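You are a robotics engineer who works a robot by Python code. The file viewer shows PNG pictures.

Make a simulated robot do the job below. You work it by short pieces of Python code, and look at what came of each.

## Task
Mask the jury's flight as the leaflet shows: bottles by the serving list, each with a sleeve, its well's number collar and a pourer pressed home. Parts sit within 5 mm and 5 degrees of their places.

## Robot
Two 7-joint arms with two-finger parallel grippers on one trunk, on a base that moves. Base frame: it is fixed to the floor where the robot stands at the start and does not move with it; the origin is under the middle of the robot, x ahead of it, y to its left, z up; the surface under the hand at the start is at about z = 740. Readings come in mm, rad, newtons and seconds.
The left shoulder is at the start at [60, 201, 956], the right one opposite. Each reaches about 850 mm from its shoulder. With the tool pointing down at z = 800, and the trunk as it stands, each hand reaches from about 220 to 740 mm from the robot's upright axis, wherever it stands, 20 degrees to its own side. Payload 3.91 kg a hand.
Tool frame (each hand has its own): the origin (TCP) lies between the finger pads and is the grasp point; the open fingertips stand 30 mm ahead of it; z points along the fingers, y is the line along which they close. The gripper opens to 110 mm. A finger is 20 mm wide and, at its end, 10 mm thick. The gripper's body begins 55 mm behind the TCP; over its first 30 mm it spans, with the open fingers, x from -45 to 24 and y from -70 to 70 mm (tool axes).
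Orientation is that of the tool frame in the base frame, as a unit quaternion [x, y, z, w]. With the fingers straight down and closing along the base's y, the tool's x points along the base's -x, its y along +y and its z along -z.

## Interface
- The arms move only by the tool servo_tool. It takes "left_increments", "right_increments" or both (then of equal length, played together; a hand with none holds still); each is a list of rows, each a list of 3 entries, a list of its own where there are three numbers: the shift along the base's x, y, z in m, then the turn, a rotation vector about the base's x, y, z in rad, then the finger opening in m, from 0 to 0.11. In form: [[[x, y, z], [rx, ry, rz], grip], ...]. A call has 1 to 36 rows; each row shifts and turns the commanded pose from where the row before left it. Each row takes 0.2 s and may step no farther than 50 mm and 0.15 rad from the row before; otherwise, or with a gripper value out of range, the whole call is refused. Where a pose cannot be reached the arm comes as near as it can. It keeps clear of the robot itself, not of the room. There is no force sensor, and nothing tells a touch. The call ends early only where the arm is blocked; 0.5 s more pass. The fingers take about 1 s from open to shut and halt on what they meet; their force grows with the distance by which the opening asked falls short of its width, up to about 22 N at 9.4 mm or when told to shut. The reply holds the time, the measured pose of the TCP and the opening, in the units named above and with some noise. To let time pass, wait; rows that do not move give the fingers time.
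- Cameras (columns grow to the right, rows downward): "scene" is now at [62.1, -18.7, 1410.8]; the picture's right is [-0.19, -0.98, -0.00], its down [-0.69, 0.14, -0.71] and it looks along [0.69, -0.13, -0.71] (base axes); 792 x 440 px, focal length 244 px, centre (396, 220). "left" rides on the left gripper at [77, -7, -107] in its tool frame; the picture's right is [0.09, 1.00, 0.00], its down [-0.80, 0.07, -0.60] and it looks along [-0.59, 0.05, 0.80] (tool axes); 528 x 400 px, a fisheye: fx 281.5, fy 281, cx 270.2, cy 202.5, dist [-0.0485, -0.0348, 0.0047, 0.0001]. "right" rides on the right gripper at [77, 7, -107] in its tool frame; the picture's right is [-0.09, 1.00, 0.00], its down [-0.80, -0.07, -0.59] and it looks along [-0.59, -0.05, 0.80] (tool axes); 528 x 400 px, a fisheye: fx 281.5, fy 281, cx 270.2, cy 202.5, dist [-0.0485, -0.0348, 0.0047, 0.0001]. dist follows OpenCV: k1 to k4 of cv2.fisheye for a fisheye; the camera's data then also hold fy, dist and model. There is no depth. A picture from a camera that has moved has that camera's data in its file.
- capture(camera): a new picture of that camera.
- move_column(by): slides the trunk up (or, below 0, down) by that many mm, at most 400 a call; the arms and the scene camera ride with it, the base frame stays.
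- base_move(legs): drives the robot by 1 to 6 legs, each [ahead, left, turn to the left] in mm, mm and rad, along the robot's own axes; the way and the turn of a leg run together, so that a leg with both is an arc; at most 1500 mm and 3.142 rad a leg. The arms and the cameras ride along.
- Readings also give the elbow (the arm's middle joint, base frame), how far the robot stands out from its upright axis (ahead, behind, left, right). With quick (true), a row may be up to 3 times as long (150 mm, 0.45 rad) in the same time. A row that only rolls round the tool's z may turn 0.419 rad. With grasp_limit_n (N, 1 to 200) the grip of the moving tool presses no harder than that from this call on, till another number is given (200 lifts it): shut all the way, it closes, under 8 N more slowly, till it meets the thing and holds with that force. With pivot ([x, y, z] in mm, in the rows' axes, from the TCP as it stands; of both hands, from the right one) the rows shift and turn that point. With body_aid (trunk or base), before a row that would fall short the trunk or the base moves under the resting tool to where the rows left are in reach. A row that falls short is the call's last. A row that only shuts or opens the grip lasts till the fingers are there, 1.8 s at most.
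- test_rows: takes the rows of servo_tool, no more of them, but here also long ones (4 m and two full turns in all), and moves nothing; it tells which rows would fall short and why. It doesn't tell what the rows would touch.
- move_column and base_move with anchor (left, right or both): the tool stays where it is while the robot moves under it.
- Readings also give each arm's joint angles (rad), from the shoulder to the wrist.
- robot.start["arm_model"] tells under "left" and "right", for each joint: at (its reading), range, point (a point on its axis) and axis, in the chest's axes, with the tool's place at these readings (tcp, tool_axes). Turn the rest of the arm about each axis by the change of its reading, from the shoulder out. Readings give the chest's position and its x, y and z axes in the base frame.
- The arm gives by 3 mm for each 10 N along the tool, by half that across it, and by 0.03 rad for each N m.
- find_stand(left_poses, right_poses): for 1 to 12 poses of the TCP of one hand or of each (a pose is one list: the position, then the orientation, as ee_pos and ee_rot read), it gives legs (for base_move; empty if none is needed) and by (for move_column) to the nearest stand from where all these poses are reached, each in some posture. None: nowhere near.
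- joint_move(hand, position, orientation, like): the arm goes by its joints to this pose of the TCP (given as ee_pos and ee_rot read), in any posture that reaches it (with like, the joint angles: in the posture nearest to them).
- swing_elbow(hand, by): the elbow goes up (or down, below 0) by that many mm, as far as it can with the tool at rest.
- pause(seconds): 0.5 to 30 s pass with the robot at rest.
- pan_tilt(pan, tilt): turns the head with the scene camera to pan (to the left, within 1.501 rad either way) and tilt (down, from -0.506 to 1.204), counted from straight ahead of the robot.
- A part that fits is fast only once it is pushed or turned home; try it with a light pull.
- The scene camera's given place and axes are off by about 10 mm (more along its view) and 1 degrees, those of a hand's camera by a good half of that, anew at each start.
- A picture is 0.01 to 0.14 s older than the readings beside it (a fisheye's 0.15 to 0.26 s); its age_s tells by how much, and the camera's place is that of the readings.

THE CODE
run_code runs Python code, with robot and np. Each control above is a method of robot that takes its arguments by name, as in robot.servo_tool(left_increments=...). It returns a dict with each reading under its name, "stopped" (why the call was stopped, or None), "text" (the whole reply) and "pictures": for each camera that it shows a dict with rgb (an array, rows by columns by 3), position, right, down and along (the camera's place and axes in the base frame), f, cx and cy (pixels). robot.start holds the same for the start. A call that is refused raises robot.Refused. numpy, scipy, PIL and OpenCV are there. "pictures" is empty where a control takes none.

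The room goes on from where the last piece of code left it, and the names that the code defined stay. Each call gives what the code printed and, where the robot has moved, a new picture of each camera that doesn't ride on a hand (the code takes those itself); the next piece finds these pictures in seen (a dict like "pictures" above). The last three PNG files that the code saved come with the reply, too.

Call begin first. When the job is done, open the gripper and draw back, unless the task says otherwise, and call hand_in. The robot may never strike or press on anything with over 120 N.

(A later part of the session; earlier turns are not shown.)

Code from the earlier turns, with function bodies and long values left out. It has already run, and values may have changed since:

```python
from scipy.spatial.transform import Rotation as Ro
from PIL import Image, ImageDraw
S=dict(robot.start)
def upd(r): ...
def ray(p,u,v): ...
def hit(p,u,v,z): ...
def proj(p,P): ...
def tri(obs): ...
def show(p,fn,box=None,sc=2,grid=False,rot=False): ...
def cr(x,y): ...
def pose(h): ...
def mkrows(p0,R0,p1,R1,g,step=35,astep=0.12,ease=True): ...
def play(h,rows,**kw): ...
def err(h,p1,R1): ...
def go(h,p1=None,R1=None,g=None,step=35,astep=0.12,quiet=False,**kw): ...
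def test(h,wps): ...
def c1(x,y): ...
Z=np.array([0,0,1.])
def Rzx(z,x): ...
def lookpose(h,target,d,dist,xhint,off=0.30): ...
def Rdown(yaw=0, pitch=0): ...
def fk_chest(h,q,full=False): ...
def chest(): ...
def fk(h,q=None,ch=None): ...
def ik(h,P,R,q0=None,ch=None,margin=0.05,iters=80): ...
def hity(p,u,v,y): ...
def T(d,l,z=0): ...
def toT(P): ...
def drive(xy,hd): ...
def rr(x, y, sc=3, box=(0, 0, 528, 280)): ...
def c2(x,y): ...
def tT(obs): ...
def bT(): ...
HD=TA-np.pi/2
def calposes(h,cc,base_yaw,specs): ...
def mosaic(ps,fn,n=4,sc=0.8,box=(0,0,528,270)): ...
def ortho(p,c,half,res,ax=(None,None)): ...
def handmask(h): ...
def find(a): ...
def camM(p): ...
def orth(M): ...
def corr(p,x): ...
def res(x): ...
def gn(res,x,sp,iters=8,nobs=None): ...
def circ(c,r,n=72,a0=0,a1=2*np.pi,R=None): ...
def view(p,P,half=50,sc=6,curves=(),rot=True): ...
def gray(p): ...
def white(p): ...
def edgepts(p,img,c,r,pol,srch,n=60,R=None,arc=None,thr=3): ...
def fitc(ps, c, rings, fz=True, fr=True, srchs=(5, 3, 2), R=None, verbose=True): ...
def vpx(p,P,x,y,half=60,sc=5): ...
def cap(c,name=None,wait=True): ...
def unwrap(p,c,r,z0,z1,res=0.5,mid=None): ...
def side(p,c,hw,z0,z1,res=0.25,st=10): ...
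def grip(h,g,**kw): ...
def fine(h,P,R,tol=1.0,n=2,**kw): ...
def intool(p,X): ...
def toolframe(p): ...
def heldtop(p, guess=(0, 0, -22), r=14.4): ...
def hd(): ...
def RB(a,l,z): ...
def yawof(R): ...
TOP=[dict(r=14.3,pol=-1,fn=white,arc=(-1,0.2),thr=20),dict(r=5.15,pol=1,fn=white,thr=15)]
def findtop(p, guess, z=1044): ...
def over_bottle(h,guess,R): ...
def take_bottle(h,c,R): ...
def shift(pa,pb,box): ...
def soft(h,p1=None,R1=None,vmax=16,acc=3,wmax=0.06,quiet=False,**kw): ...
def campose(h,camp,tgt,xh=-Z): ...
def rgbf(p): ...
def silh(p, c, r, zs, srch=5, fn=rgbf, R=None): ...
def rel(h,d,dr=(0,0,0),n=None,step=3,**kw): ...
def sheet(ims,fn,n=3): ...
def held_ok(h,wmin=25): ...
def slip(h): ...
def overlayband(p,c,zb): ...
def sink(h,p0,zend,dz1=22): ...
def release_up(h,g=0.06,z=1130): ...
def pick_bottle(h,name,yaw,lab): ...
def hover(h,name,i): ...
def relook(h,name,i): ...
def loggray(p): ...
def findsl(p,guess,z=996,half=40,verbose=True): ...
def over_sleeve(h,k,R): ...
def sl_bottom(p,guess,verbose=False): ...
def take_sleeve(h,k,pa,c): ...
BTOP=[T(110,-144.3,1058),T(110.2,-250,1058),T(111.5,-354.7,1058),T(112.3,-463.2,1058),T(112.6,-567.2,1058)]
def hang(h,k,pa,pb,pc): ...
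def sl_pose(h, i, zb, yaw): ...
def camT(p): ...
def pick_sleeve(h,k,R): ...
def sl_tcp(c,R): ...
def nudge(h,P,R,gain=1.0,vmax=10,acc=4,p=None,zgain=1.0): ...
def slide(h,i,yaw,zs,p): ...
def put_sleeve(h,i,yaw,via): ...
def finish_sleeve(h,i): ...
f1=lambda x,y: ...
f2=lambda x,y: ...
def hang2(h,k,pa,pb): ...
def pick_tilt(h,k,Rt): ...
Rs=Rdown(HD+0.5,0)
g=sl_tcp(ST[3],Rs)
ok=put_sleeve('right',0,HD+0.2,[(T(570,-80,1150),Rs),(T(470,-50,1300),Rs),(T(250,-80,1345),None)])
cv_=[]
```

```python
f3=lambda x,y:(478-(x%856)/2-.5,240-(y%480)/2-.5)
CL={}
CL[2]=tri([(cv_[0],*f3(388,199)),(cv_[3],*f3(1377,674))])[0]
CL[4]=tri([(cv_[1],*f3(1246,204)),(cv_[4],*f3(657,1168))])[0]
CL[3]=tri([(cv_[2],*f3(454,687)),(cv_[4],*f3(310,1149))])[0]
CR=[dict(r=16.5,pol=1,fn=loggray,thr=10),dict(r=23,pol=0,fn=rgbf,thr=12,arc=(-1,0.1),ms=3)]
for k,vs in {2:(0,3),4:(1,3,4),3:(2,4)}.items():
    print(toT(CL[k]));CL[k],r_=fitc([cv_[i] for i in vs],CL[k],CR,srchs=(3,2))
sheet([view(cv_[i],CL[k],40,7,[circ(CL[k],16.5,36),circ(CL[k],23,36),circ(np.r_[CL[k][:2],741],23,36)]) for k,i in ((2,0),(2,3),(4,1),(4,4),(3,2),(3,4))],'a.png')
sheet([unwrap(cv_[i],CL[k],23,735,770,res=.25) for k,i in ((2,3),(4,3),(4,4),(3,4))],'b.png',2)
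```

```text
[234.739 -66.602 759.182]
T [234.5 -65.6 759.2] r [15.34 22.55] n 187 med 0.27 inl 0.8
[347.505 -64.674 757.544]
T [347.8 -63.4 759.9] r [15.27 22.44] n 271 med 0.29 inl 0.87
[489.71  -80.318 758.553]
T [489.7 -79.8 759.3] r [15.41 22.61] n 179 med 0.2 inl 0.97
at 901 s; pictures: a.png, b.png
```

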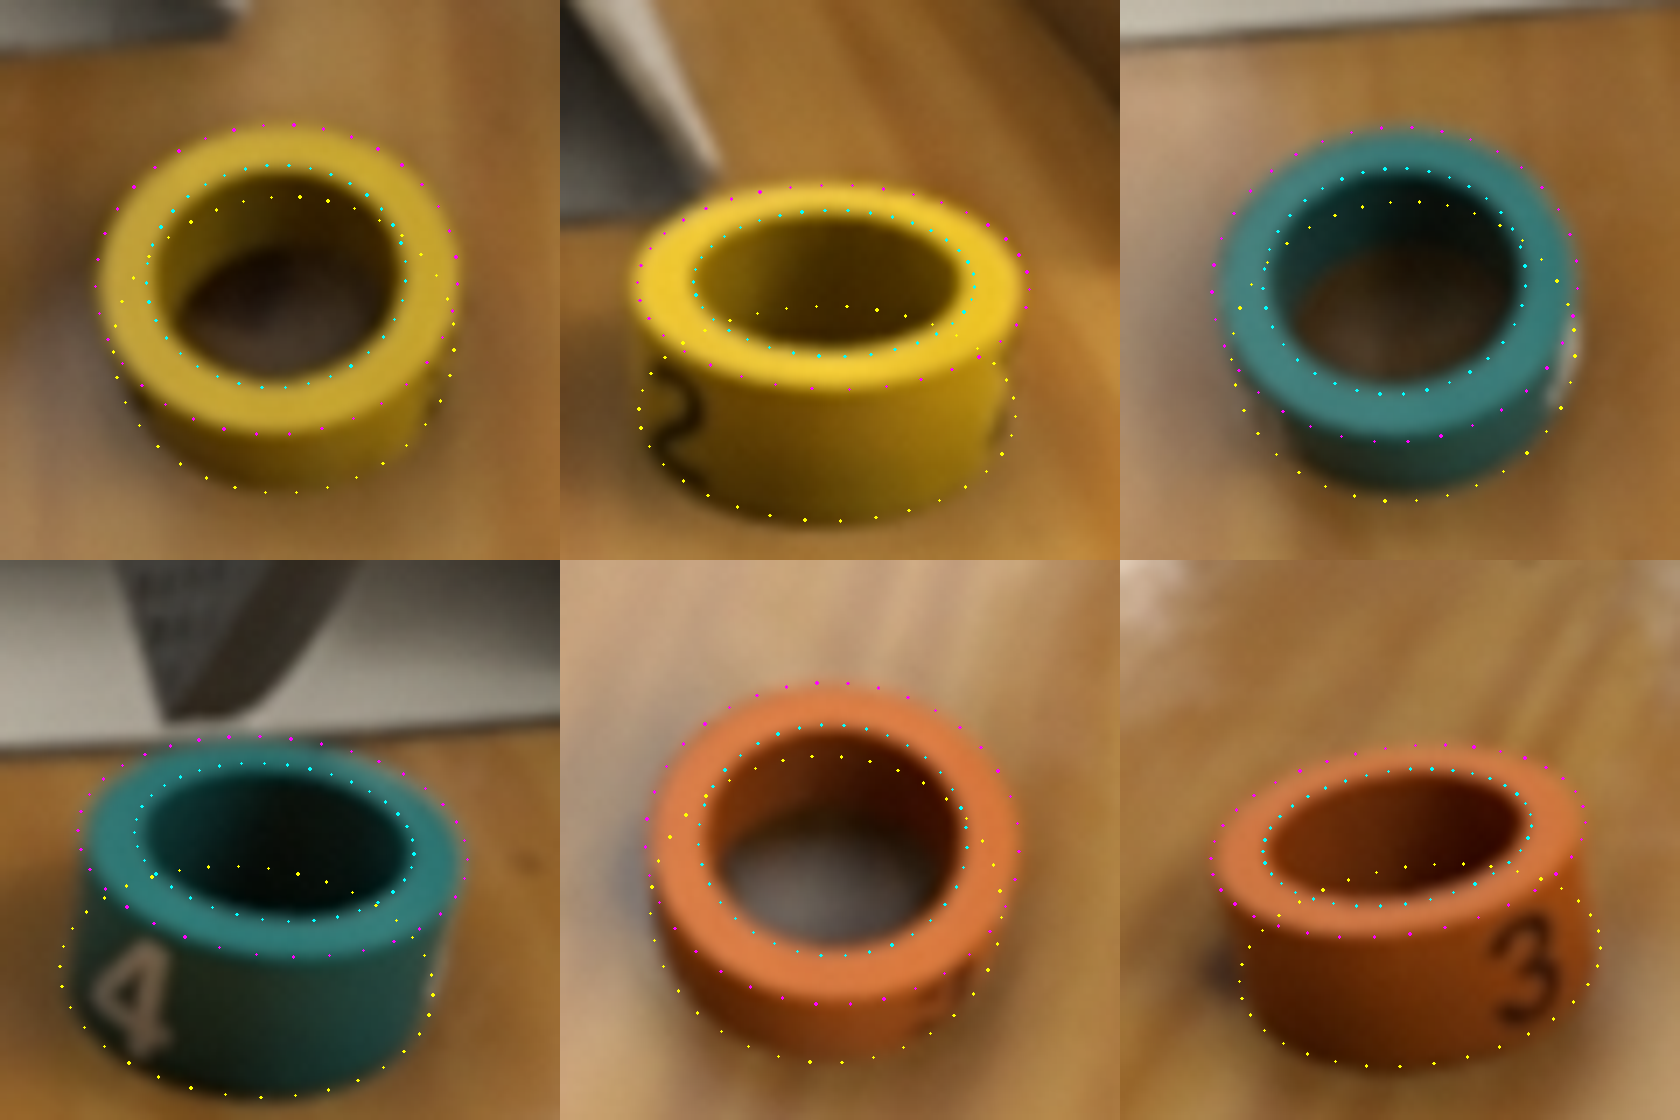

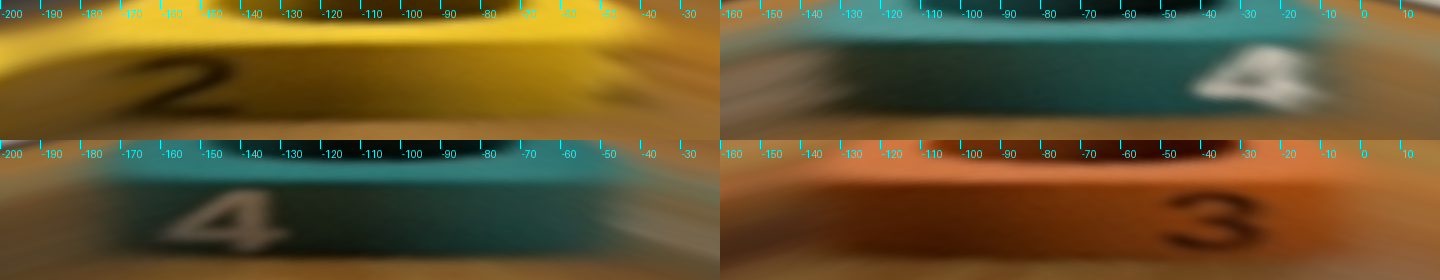

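```python
print('leaflet corner',toT(hit(cv_[0],*f3(377,126),741)),toT(hit(cv_[1],*f3(1441,106),741)),toT(hit(cv_[1],*f3(1090,140),741)))
CZ=759.6;CH=19.6
CR=[dict(r=15.75,pol=1,fn=gray,thr=6),dict(r=22.5,pol=0,fn=rgbf,thr=12,arc=(-1,-0.3),ms=2)]
def findcol(p,guess,z=CZ,verbose=True,srchs=(7,4,2)):
    return fitc([p],np.r_[guess[:2],z],CR,fz=False,fr=False,srchs=srchs,verbose=verbose)[0]
def col_tcp(c,R): return np.r_[c[:2],752.5]-R.apply([0,0,22])
CHD={}
def pick_collar(h,k,R,opening=0.066):
    c=CL[k];pp=[];est=[]
    for dz in (60,22):
        go(h,col_tcp(c,R)+[0,0,dz],R,g=opening,step=25,quiet=True);p=cap(h);c=findcol(p,c);pp.append(p);est.append(c)
    nudge(h,col_tcp(c,R),R,p=p);pa=cap(h);ca=findcol(pa,c,srchs=(4,2));CL[k]=ca
    print('tip z',(pa['P']+pa['R'].apply([0,0,30]))[2].round(1),'elbow',toT(S[h+'_elbow']).round())
    w=grip(h,0.0,grasp_limit_n=200);pb=cap(h)
    soft(h,pose(h)[0]+[0,0,60],None,vmax=10,acc=4,quiet=True);pc=cap(h);print('w',w,S[h+'_width'])
    ok=held_ok(h,38)
    up=pa['R'].inv().apply(Z);up[1]=0;zrel=CZ-(pa['P'][2]+pb['P'][2])/2
    if ok:
        m0=intool(pa,ca);m0[1]=0;g=pc['P']+pc['R'].apply(m0);g[2]=pc['P'][2]+zrel
        cc_=fitc([pc],g,CR,fz=False,fr=False,srchs=(4,2),R=pc['R']*pa['R'].inv())[0];m=intool(pc,cc_)
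        CHD[h]=dict(m=m,up=up,R=pa['R'],k=k,ref=pc);print('top in tool',m.round(2),'before',intool(pa,ca).round(2))
    else: cc_=ca;print('SLIPPED')
    sheet([view(q,(270,150),(110,100),2.8,[circ(c_,15.75,30),circ(c_,22.5,30)]) for q,c_ in ((pp[0],est[0]),(pa,ca),(pc,cc_))],'a.png');return ok
Rc=Rdown(HD,0.16)
go('right',T(260,-10,900),Rc,quiet=True)
ok=pick_collar('right',2,Rc)
```

```text
leaflet corner [ 236.97  -121.712  741.   ] [ 236.604 -121.525  741.   ] [ 429.083 -119.083  741.   ]
T [234.9 -64.8 759.6] r [15.75 22.5 ] n 87 med 0.06 inl 1.0
T [235.5 -65.3 759.6] r [15.76 22.5 ] n 84 med 0.21 inl 1.0
T [236.1 -64.4 759.6] r [15.75 22.5 ] n 84 med 0.18 inl 1.0
tip z 742.8 elbow [ 235.   18. 1285.]
w 43.7 43.7
T [236.  -64.6 820.2] r [15.75 22.5 ] n 78 med 0.25 inl 0.81
top in tool [-2.34 -0.06 13.47] before [-1.71 -0.23 13.23]
at 913 s; pictures: scene, a.png
```

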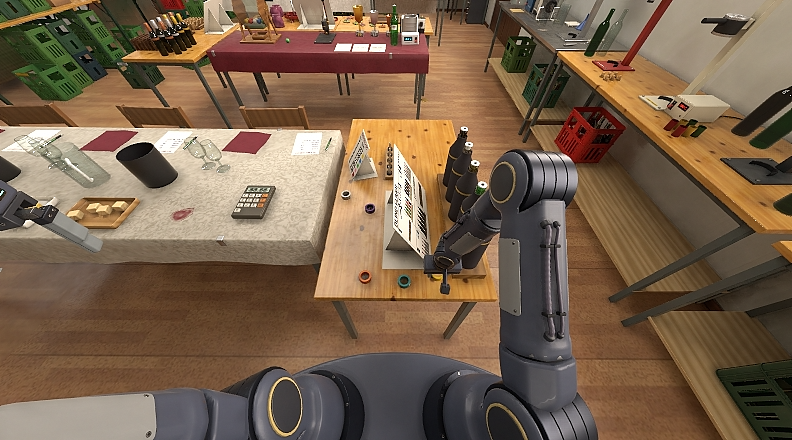

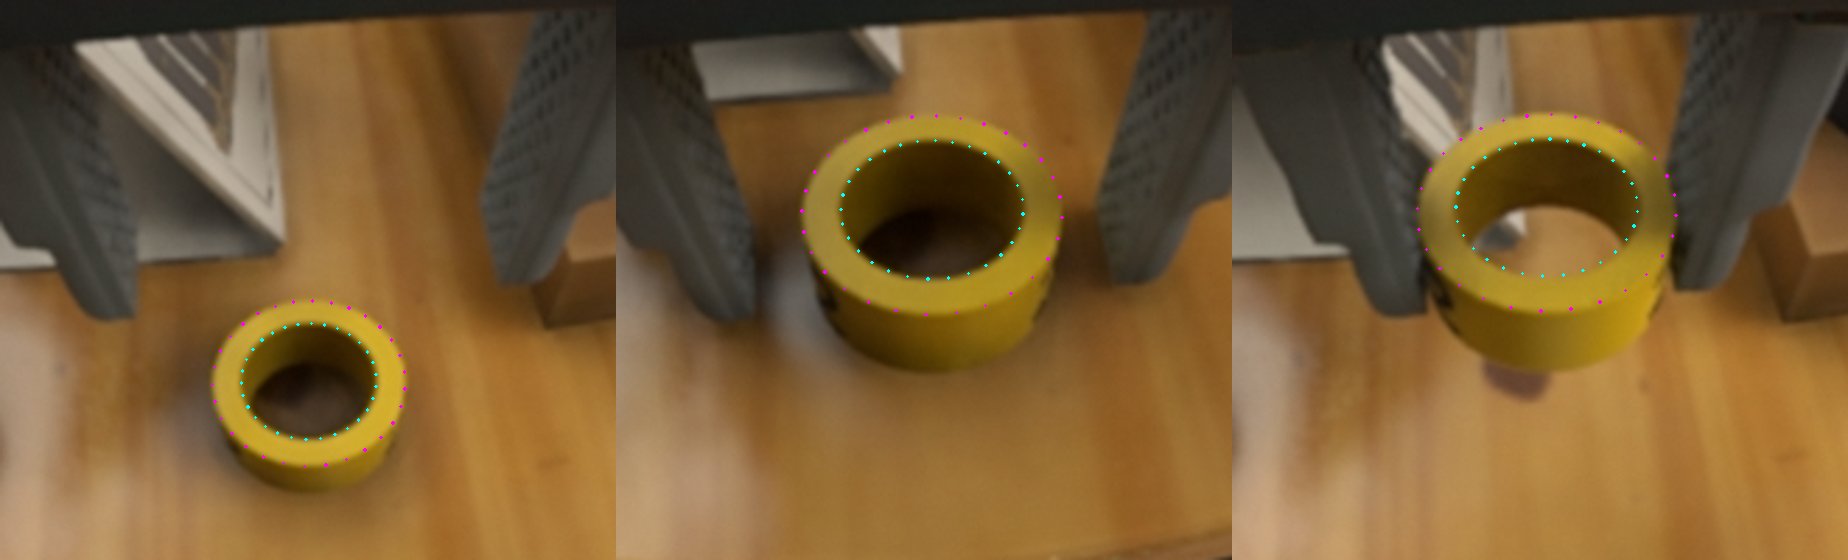

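```python
BZ=1058.0
def col_pose(h,c,zb,yaw):
    s=CHD[h];R=Ro.from_rotvec([0,0,yaw-yawof(s['R'])])*s['R'];R=Ro.from_rotvec(np.cross(R.apply(s['up']),Z))*R
    return np.r_[c[:2],zb]-R.apply(s['m']-CH*s['up']),R
def col_bot(h,p): s=CHD[h];return p['P']+p['R'].apply(s['m']-CH*s['up'])
def colview(h,p,c):
    return view(p,col_bot(h,p)+[0,0,8],(70,60),5,[circ(col_bot(h,p),15.8,40),circ(c,14.3,40),circ(c,6,20)])
def collar_hover(h,i,yaw):
    P,R=col_pose(h,BTOP[i],BZ+80,yaw);r=test(h,[(P,R),(P-[0,0,112],R)]);assert 'every row' in r['text']
    soft(h,P,R,vmax=30,acc=8,wmax=0.1,quiet=True);p0=cap(h);assert held_ok(h,38)
    c=fitc([p0],BTOP[i],TOP,fz=False,fr=False,srchs=(5,3,2))[0];print('prior',toT(BTOP[i]).round(1));c=(2*c+BTOP[i])/3;BTOP[i]=c
    P,R=col_pose(h,c,BZ+12,yaw);nudge(h,P,R,p=p0,vmax=15);p1=cap(h)
    P,R=col_pose(h,c,BZ+2.5,yaw);nudge(h,P,R,0.8,p=p1);p2=cap(h)
    print('off',(toT(col_bot(h,p2))-toT(c)).round(1))
    sheet([view(p0,c,(70,60),5,[circ(c,14.3,40)]),colview(h,p1,c),colview(h,p2,c)],'a.png',2);return p2
h='right'
soft(h,T(235,-30,950),Rc,vmax=30,acc=8,quiet=True);soft(h,T(200,-50,1180),Rc,vmax=30,acc=8,quiet=True)
drive(T(320,280),HD)
p2=collar_hover(h,1,HD+np.radians(33))
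```

```text
base [819.4, 535.7, -1.733] T [320.273 277.797] t 919.5
every row is in reach
T [ 109.7 -249.  1058. ] r [14.3   5.15] n 96 med 0.35 inl 1.0
prior [ 109.3 -249.4 1058. ]
off [-0.1 -0.3  1. ]
at 927 s; pictures: scene, a.png
```

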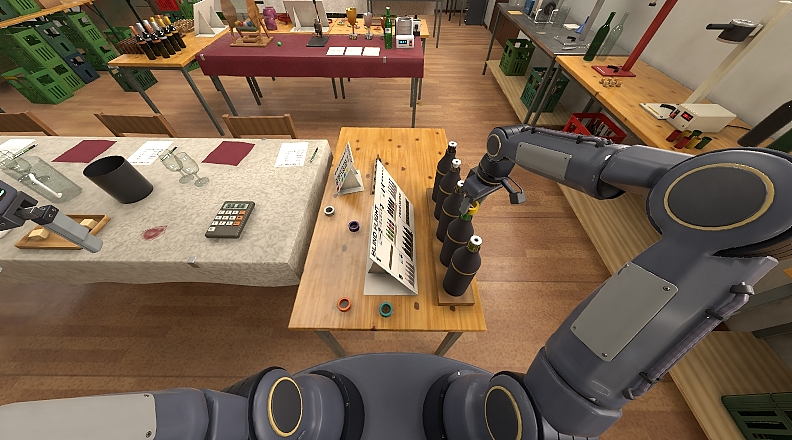

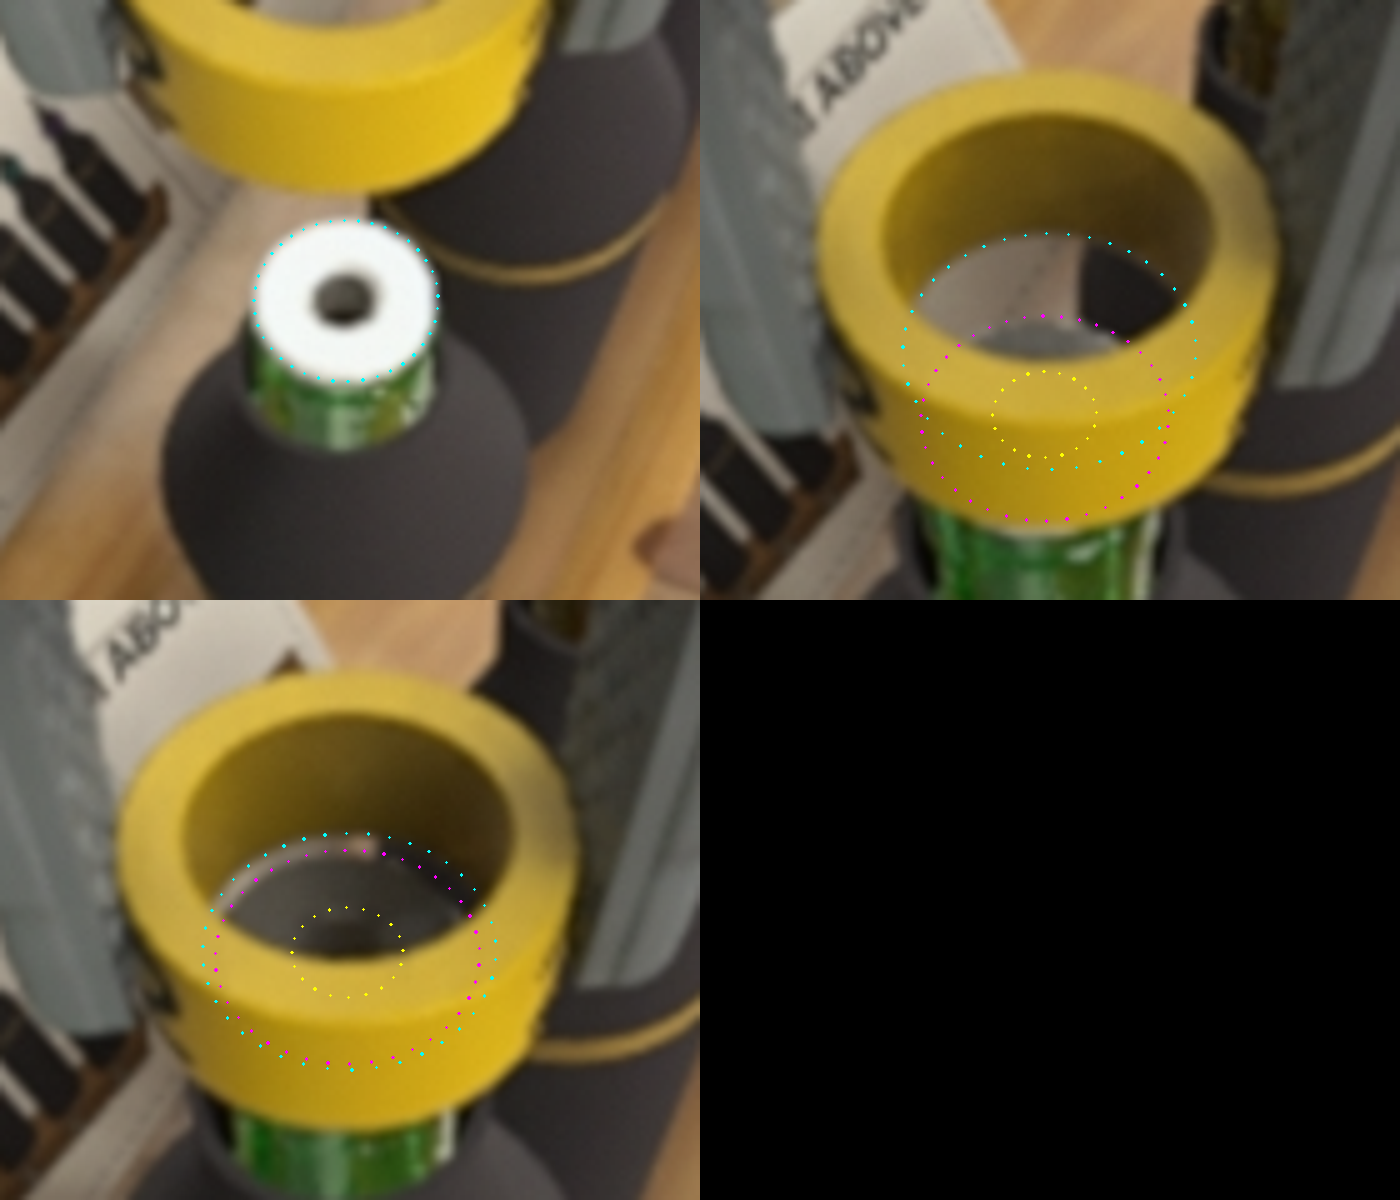

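```python
CBOX={'right':(215,140,325,200),'left':(205,150,325,215)}
def collar_down(h,i,p2):
    z0=col_bot(h,p2)[2];rel(h,(BZ-6-z0)*Z,step=2);p3=cap(h);z=col_bot(h,p3)[2];print('z',z)
    ims=[colview(h,p3,BTOP[i])]
    if z>BZ-4: print('BLOCKED');sheet(ims,'a.png');return False,p3
    rel(h,(1029.5-z)*Z,step=3);p4=cap(h);z=col_bot(h,p4)[2];print('z',z);ims.append(colview(h,p4,BTOP[i]));sheet(ims,'a.png')
    return z<1032,p4
def collar_release(h,i):
    grip(h,0.066);P,R=pose(h);go(h,[P[0],P[1],1135],R,step=20,quiet=True);p=cap(h)
    c=findcol(p,BTOP[i],1048.3);ct=fitc([p],BTOP[i],TOP,fz=False,fr=False,srchs=(3,2))[0]
    sheet([view(p,c,(70,60),5,[circ(np.r_[ct[:2],1048.3],22.5,40),circ(ct,14.3,40)])],'b.png')
ok,p4=collar_down(h,1,p2)
if ok: collar_release(h,1)
```

```text
right T [ 105.8 -245.3 1085.5] w 43.7
z 1053.207315283107
right T [ 107.5 -244.8 1061.4] w 43.7
z 1029.591665783113
T [ 109.3 -249.5 1048.3] r [15.75 22.5 ] n 51 med 0.2 inl 0.86
T [ 110.2 -249.  1058. ] r [14.3   5.15] n 97 med 0.29 inl 0.87
at 934 s; pictures: scene, a.png, b.png
```

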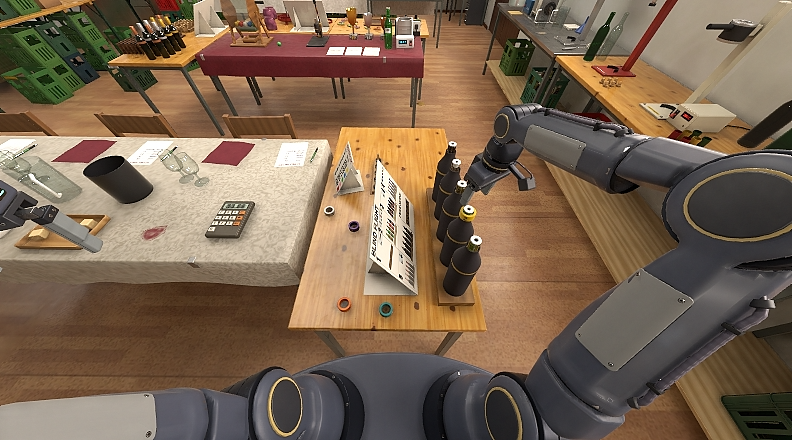

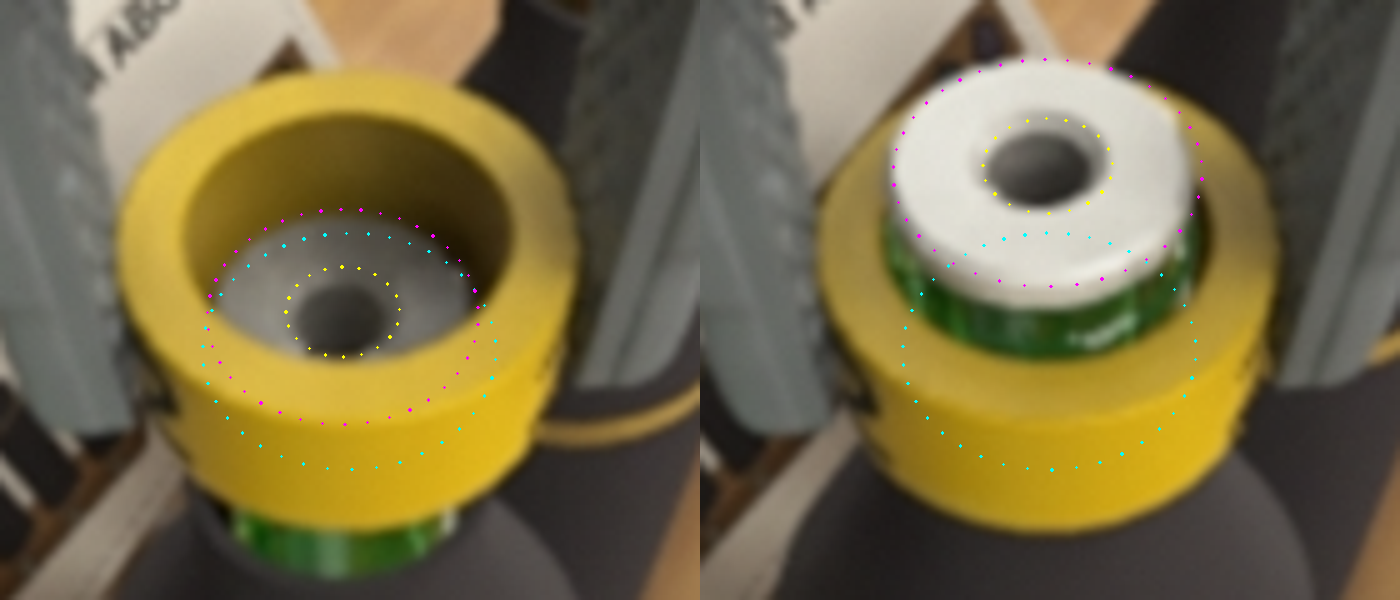

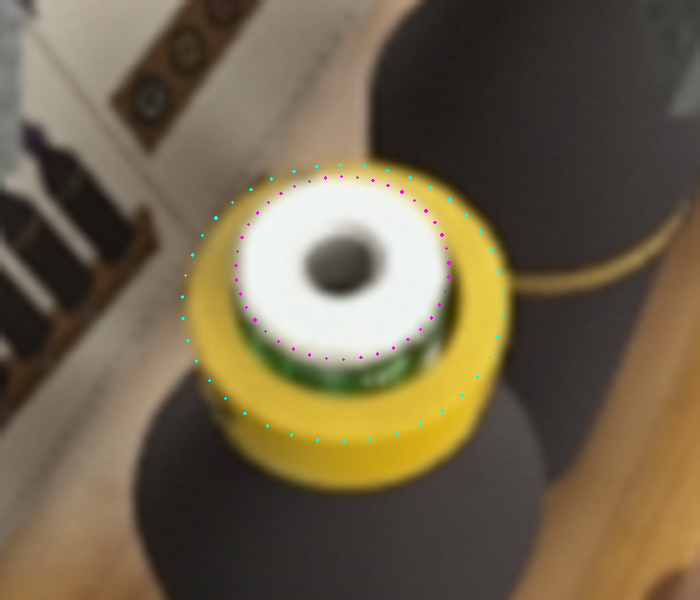

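```python
go(h,T(200,-80,1180),quiet=True);go(h,T(490,-40,1130),Rc,quiet=True);go(h,T(490,-60,900),Rc,quiet=True)
ok=pick_collar(h,3,Rc)
if ok:
    import shutil;shutil.copy('a.png','c.png')
    soft(h,T(490,-60,1160),Rc,vmax=30,acc=8,quiet=True);soft(h,T(200,-200,1180),Rc,vmax=30,acc=8,quiet=True)
    p2=collar_hover(h,2,HD+np.radians(36))
```

```text
right at [ 932.1  189.  1128.9] err [-1.9  3.9  1.1] [ 0.005 -0.     0.004] w 66.2 t 938.7
T [490.2 -79.6 759.6] r [15.75 22.5 ] n 87 med 0.1 inl 1.0
T [490.4 -80.3 759.6] r [15.76 22.5 ] n 85 med 0.23 inl 1.0
T [489.8 -79.9 759.6] r [15.75 22.5 ] n 86 med 0.24 inl 0.97
tip z 743.6 elbow [ 338.  -16. 1247.]
w 43.6 43.6
T [489.6 -80.3 819.6] r [15.75 22.5 ] n 69 med 0.26 inl 0.81
top in tool [ 0.16  0.02 14.16] before [ 0.52  0.18 13.68]
every row is in reach
T [ 111.5 -355.  1058. ] r [14.3   5.15] n 97 med 0.17 inl 0.88
prior [ 111.2 -355.  1058. ]
off [ 0.5 -0.3  2.6]
at 965 s; pictures: scene, c.png, a.png
```

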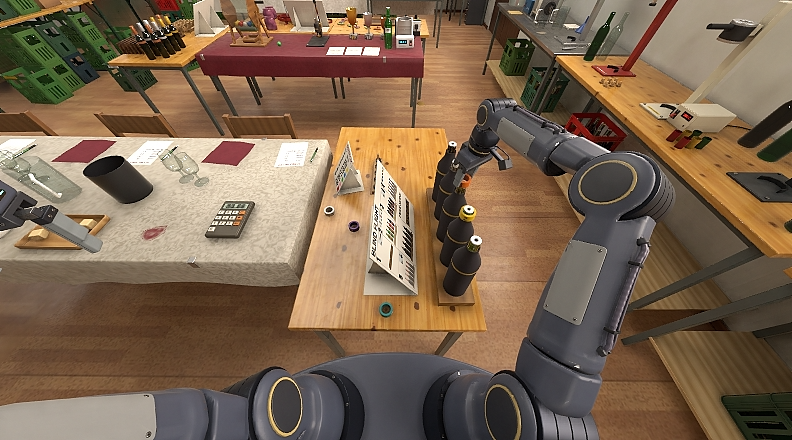

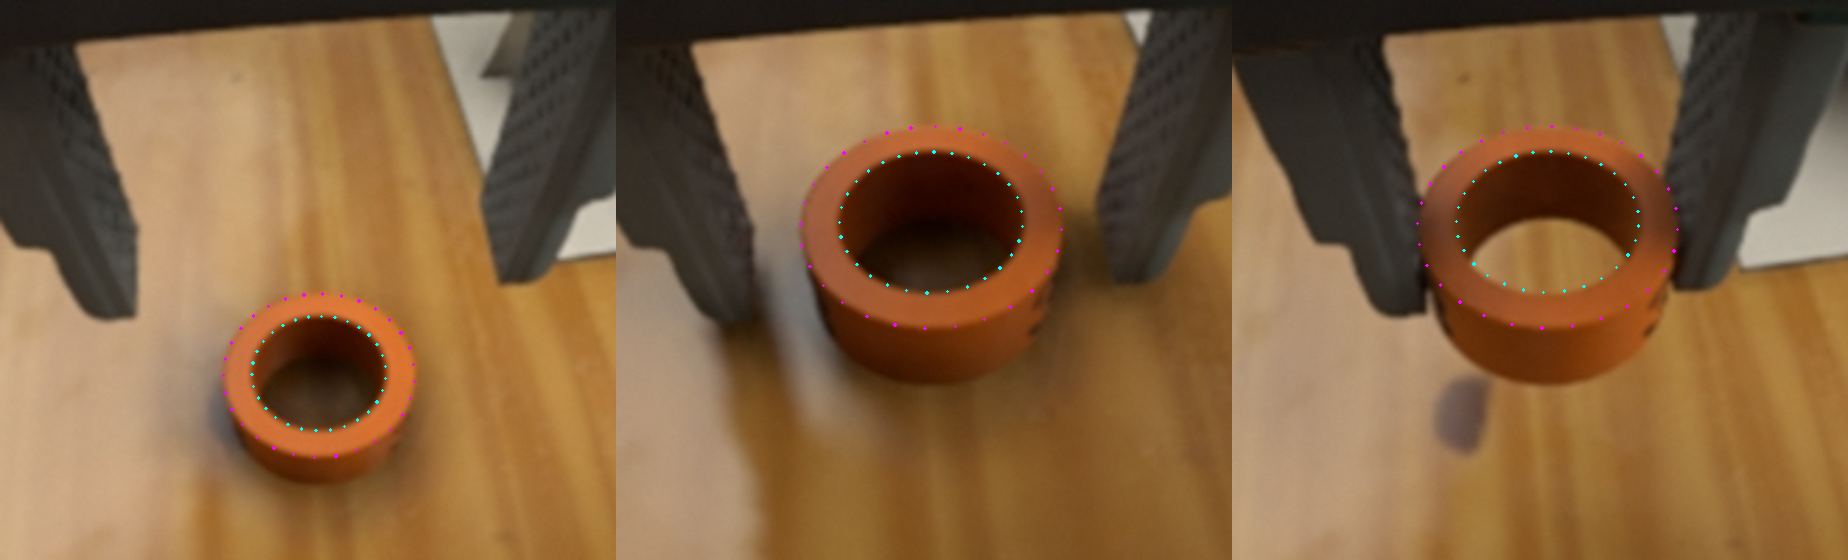

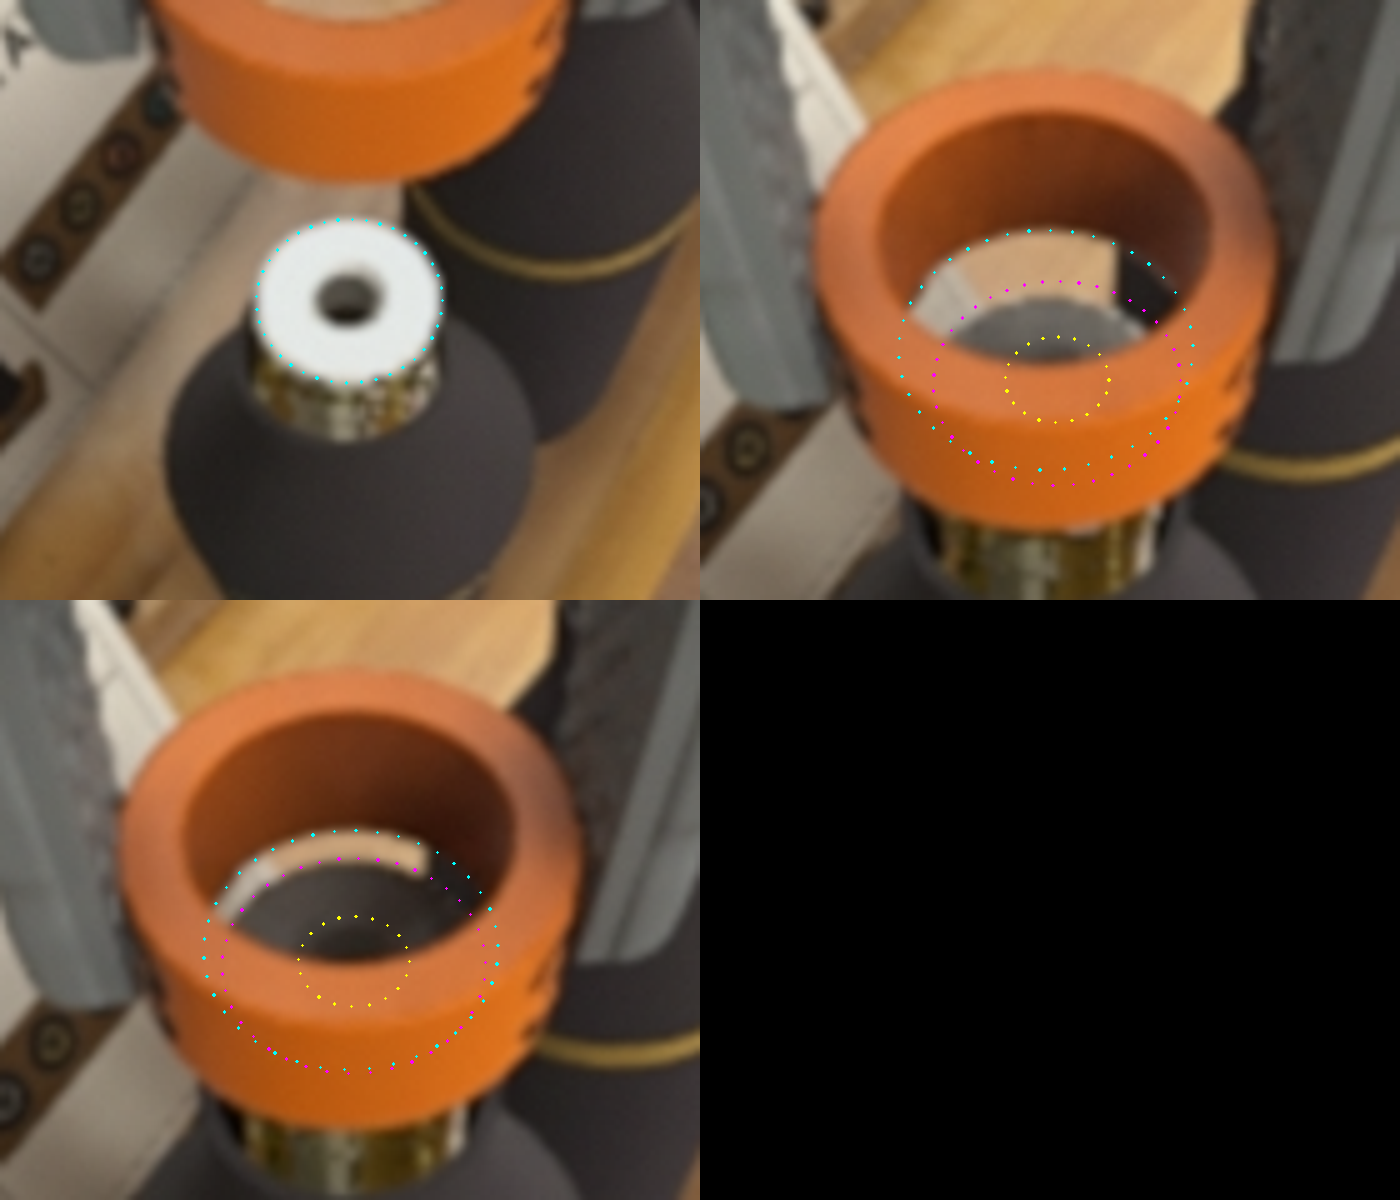

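```python
def fwd(h):
    a=yawof(pose(h)[1]);return np.array([np.cos(a),np.sin(a),0])
rel(h,-0.8*fwd(h)-1*Z);p2=cap(h)
ok,p4=collar_down(h,2,p2)
if ok: collar_release(h,2)
```

```text
right T [ 110.  -352.7 1094.2] w 43.6
right T [ 109.1 -354.5 1084.1] w 43.6
z 1050.9150858308997
right T [ 109.2 -354.4 1062.3] w 43.6
z 1029.1832877399781
T [ 111.2 -354.6 1048.3] r [15.75 22.5 ] n 49 med 0.25 inl 0.84
T [ 111.5 -354.1 1058. ] r [14.3   5.15] n 97 med 0.4 inl 0.76
at 973 s; pictures: scene, a.png, b.png
```

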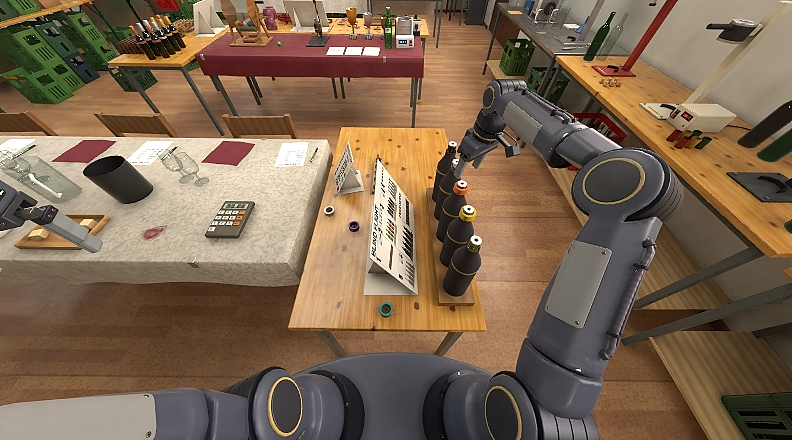

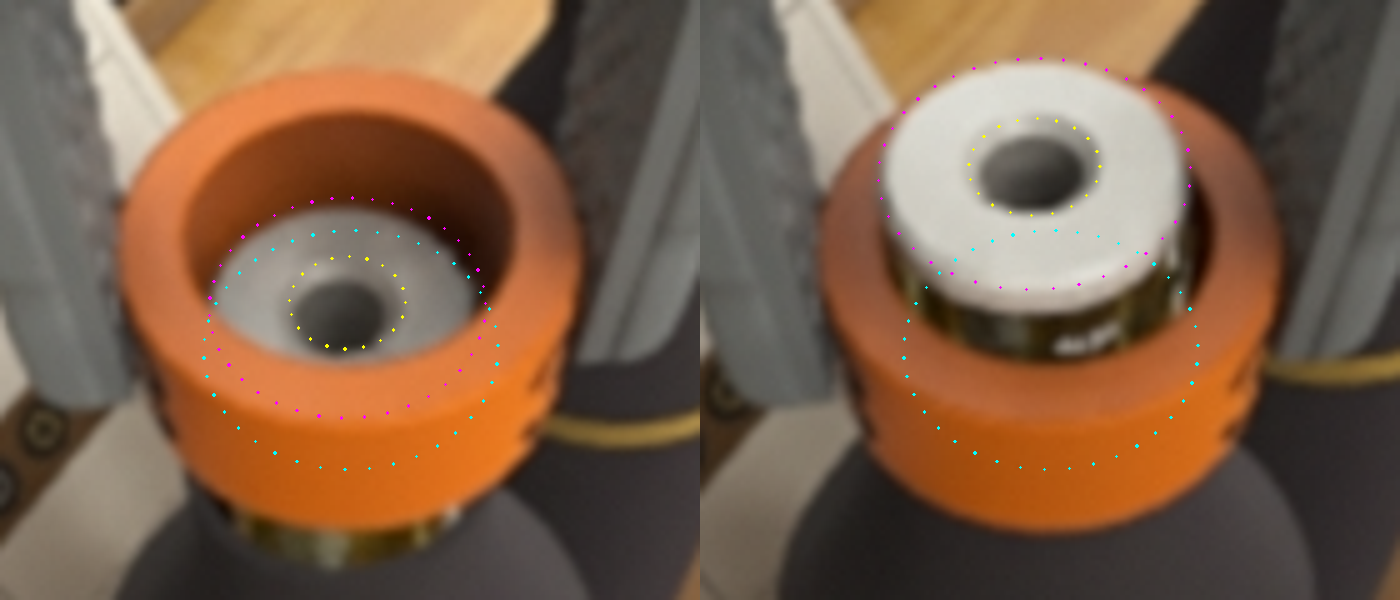

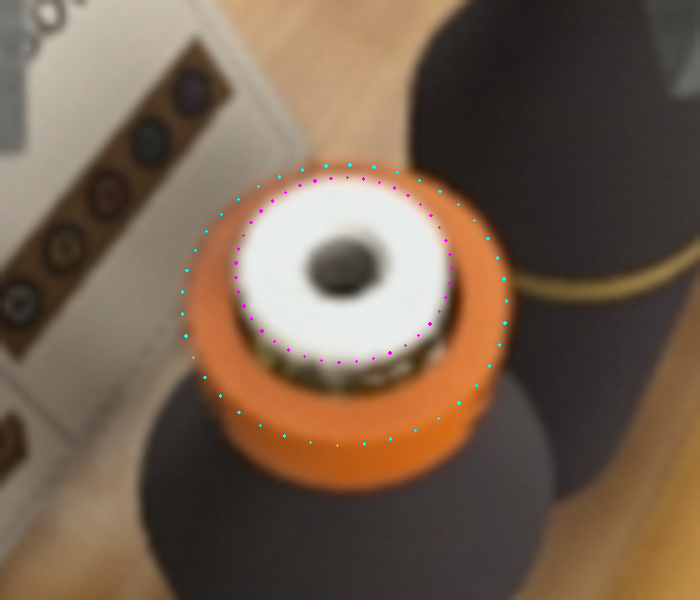

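```python
go(h,T(100,-250,1200),quiet=True);go(h,RB(280,-330,1230),Rdown(hd(),0),quiet=True)
drive(T(410,265),HD)
go('left',T(650,-100,1200),Rdown(HD,0.3),quiet=True)
Rw=Rdown(HD,0.48)
CL[1]=T(610,-505,CZ);CL[5]=T(497,-420,CZ)
r=test('left',[(T(570,-380,900),Rw),(col_tcp(CL[1],Rw)+[0,0,60],Rw),(col_tcp(CL[1],Rw),Rw)])
go('left',T(600,-250,1050),Rw,quiet=True);go('left',T(570,-380,870),Rw,quiet=True)
p=cap('left');pw=p;show(p,'a.png',(0,0,528,280),3,rot=True);print(toT(fk('left')[2]))
```

```text
base [904.4, 509.7, -1.76] T [408.534 267.258] t 978.8
every row is in reach
left at [ 999.4  -32.3 1044.8] err [ 1.9 -1.   5.2] [-0.001  0.001  0.003] w 110.0 t 984.1
[[ 553.308  204.03   983.544]
 [ 608.554  203.507 1134.662]
 [ 622.043  113.759 1179.958]
 [ 653.586  -95.616 1285.499]
 [ 628.054 -156.556 1210.737]
 [ 573.697 -286.16  1051.769]
 [ 573.755 -318.71   989.797]]
at 987 s; pictures: scene, a.png
```

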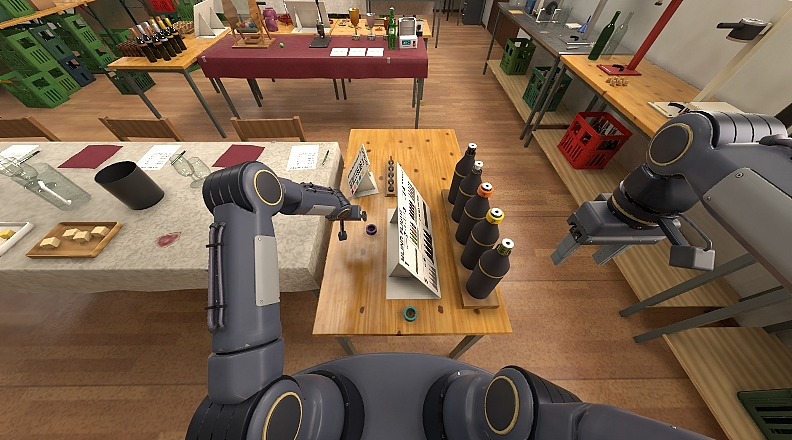

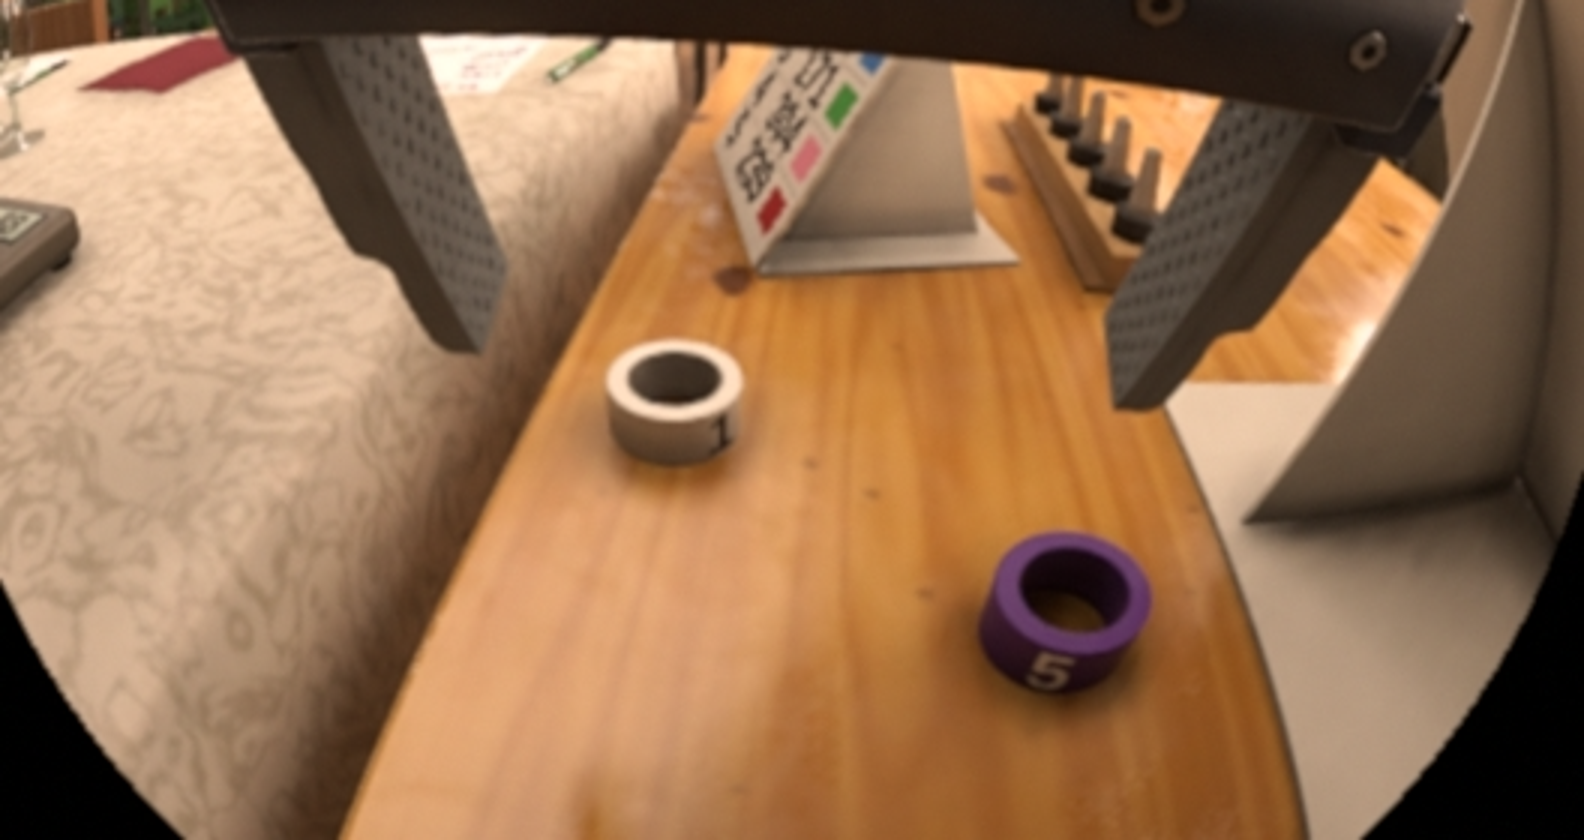

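```python
def col_tcp(c,R):
    z=R.apply([0,0,1]);cs=-z[2];sn=np.sqrt(1-cs*cs)
    return np.r_[c[:2],743+8*cs+10*sn]-22*z
CL[1]=findcol(pw,hit(pw,*rr(675,378),CZ));CL[5]=findcol(pw,hit(pw,*rr(1072,586),CZ))
sheet([unwrap(pw,CL[k],22.5,735,770,res=.25) for k in (1,5)],'b.png',2)
h='left';ok=pick_collar(h,1,Rw)
```

```text
T [ 614.3 -496.7  759.6] r [15.75 22.5 ] n 87 med 0.2 inl 1.0
T [ 495.  -413.5  759.6] r [15.75 22.5 ] n 87 med 0.15 inl 1.0
T [ 613.9 -496.7  759.6] r [15.75 22.5 ] n 87 med 0.08 inl 1.0
T [ 615.  -497.6  759.6] r [15.75 22.5 ] n 87 med 0.17 inl 1.0
T [ 614.4 -497.1  759.6] r [15.75 22.5 ] n 87 med 0.12 inl 1.0
tip z 748.0 elbow [ 668. -129. 1118.]
w 43.5 43.5
T [ 613.2 -497.5  820.5] r [15.75 22.5 ] n 87 med 0.17 inl 1.0
top in tool [-2.08 -0.34 18.03] before [-2.41  0.76 18.22]
at 997 s; pictures: scene, b.png, a.png
```

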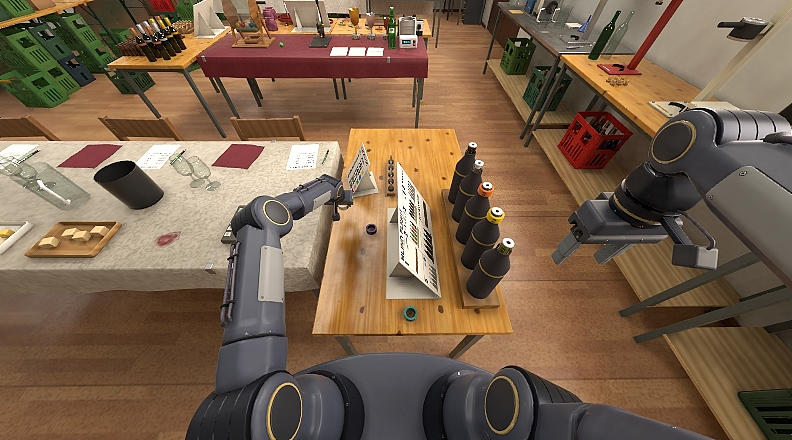

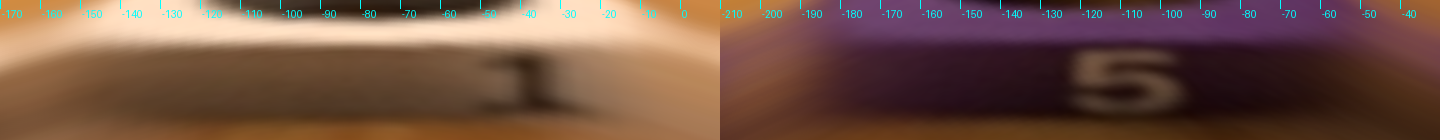

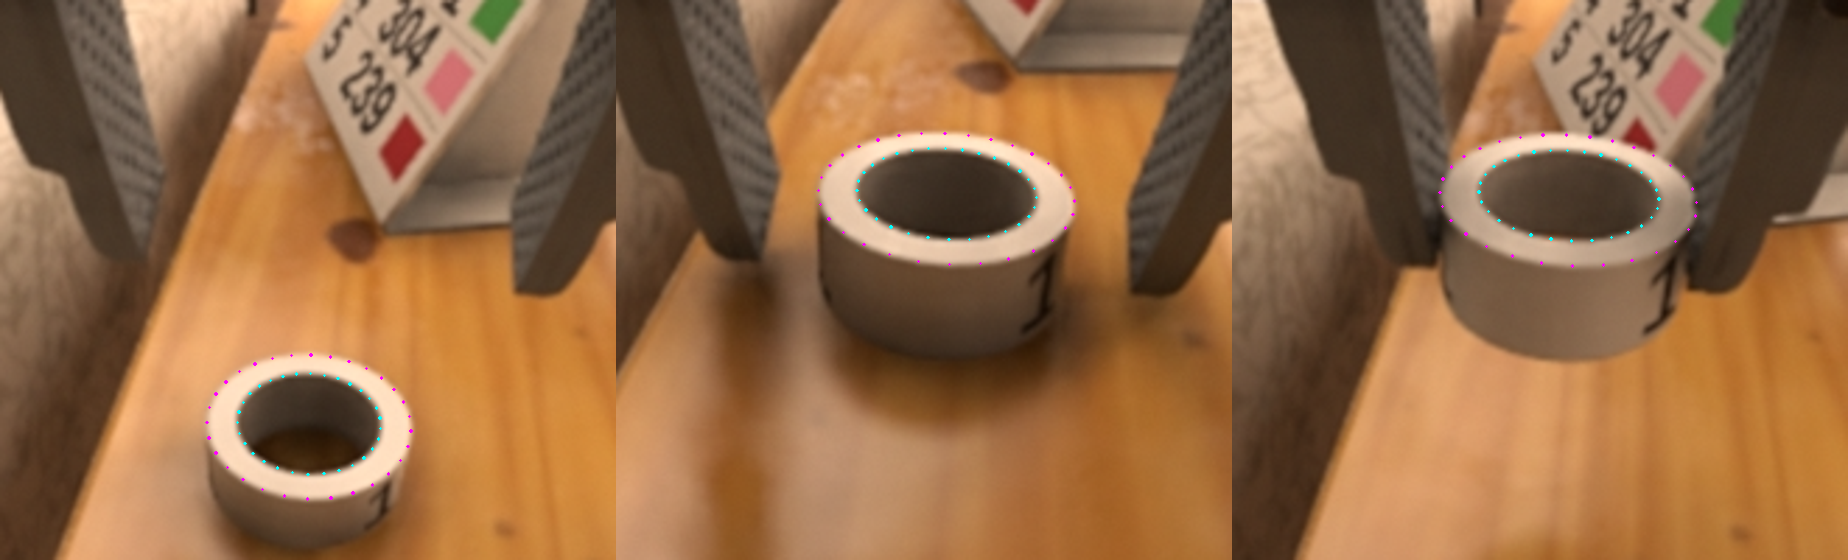

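```python
def setdown_collar(h,k,c,yaw):
    P,R=col_pose(h,c,800,yaw);soft(h,P,R,vmax=25,acc=7,quiet=True);p=cap(h)
    P,R=col_pose(h,c,748,yaw);nudge(h,P,R,p=p);p=cap(h)
    rel(h,(740.3-col_bot(h,p)[2])*Z,step=2);grip(h,0.066);CL[k]=np.r_[c[:2],CZ]
    go(h,pose(h)[0]+[0,0,70],None,step=20,quiet=True)
setdown_collar(h,1,T(560,-230),HD)
Rc=Rdown(HD,0.1)
ok=pick_collar(h,1,Rc)
if ok:
    shutil.copy('a.png','c.png')
    soft(h,T(560,-170,1170),Rc,vmax=30,acc=8,quiet=True)
    go('right',RB(250,-450,1230),quiet=True)
    drive(T(150,290),HD)
    p2=collar_hover(h,0,HD+np.radians(37))
```

```text
left T [ 560.2 -219.4  776.7] w 43.5
T [ 561.6 -229.7  759.6] r [15.75 22.5 ] n 87 med 0.07 inl 1.0
T [ 562.  -230.3  759.6] r [15.76 22.5 ] n 87 med 0.19 inl 1.0
T [ 561.8 -230.4  759.6] r [15.75 22.5 ] n 87 med 0.26 inl 0.87
tip z 744.6 elbow [ 654. -107. 1259.]
w 43.7 43.7
T [ 559.5 -231.8  817.8] r [15.75 22.5 ] n 80 med 0.39 inl 0.65
top in tool [ 1.63 -0.65 15.02] before [ 1.68  1.58 14.73]
base [649.5, 576.3, -1.746] T [145.869 287.673] t 1025.3
every row is in reach
T [ 109.3 -142.3 1058. ] r [14.3   5.15] n 97 med 0.25 inl 0.84
prior [ 110.  -142.8 1058. ]
off [0.1 1.7 1.9]
at 1033 s; pictures: scene, c.png, a.png
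```

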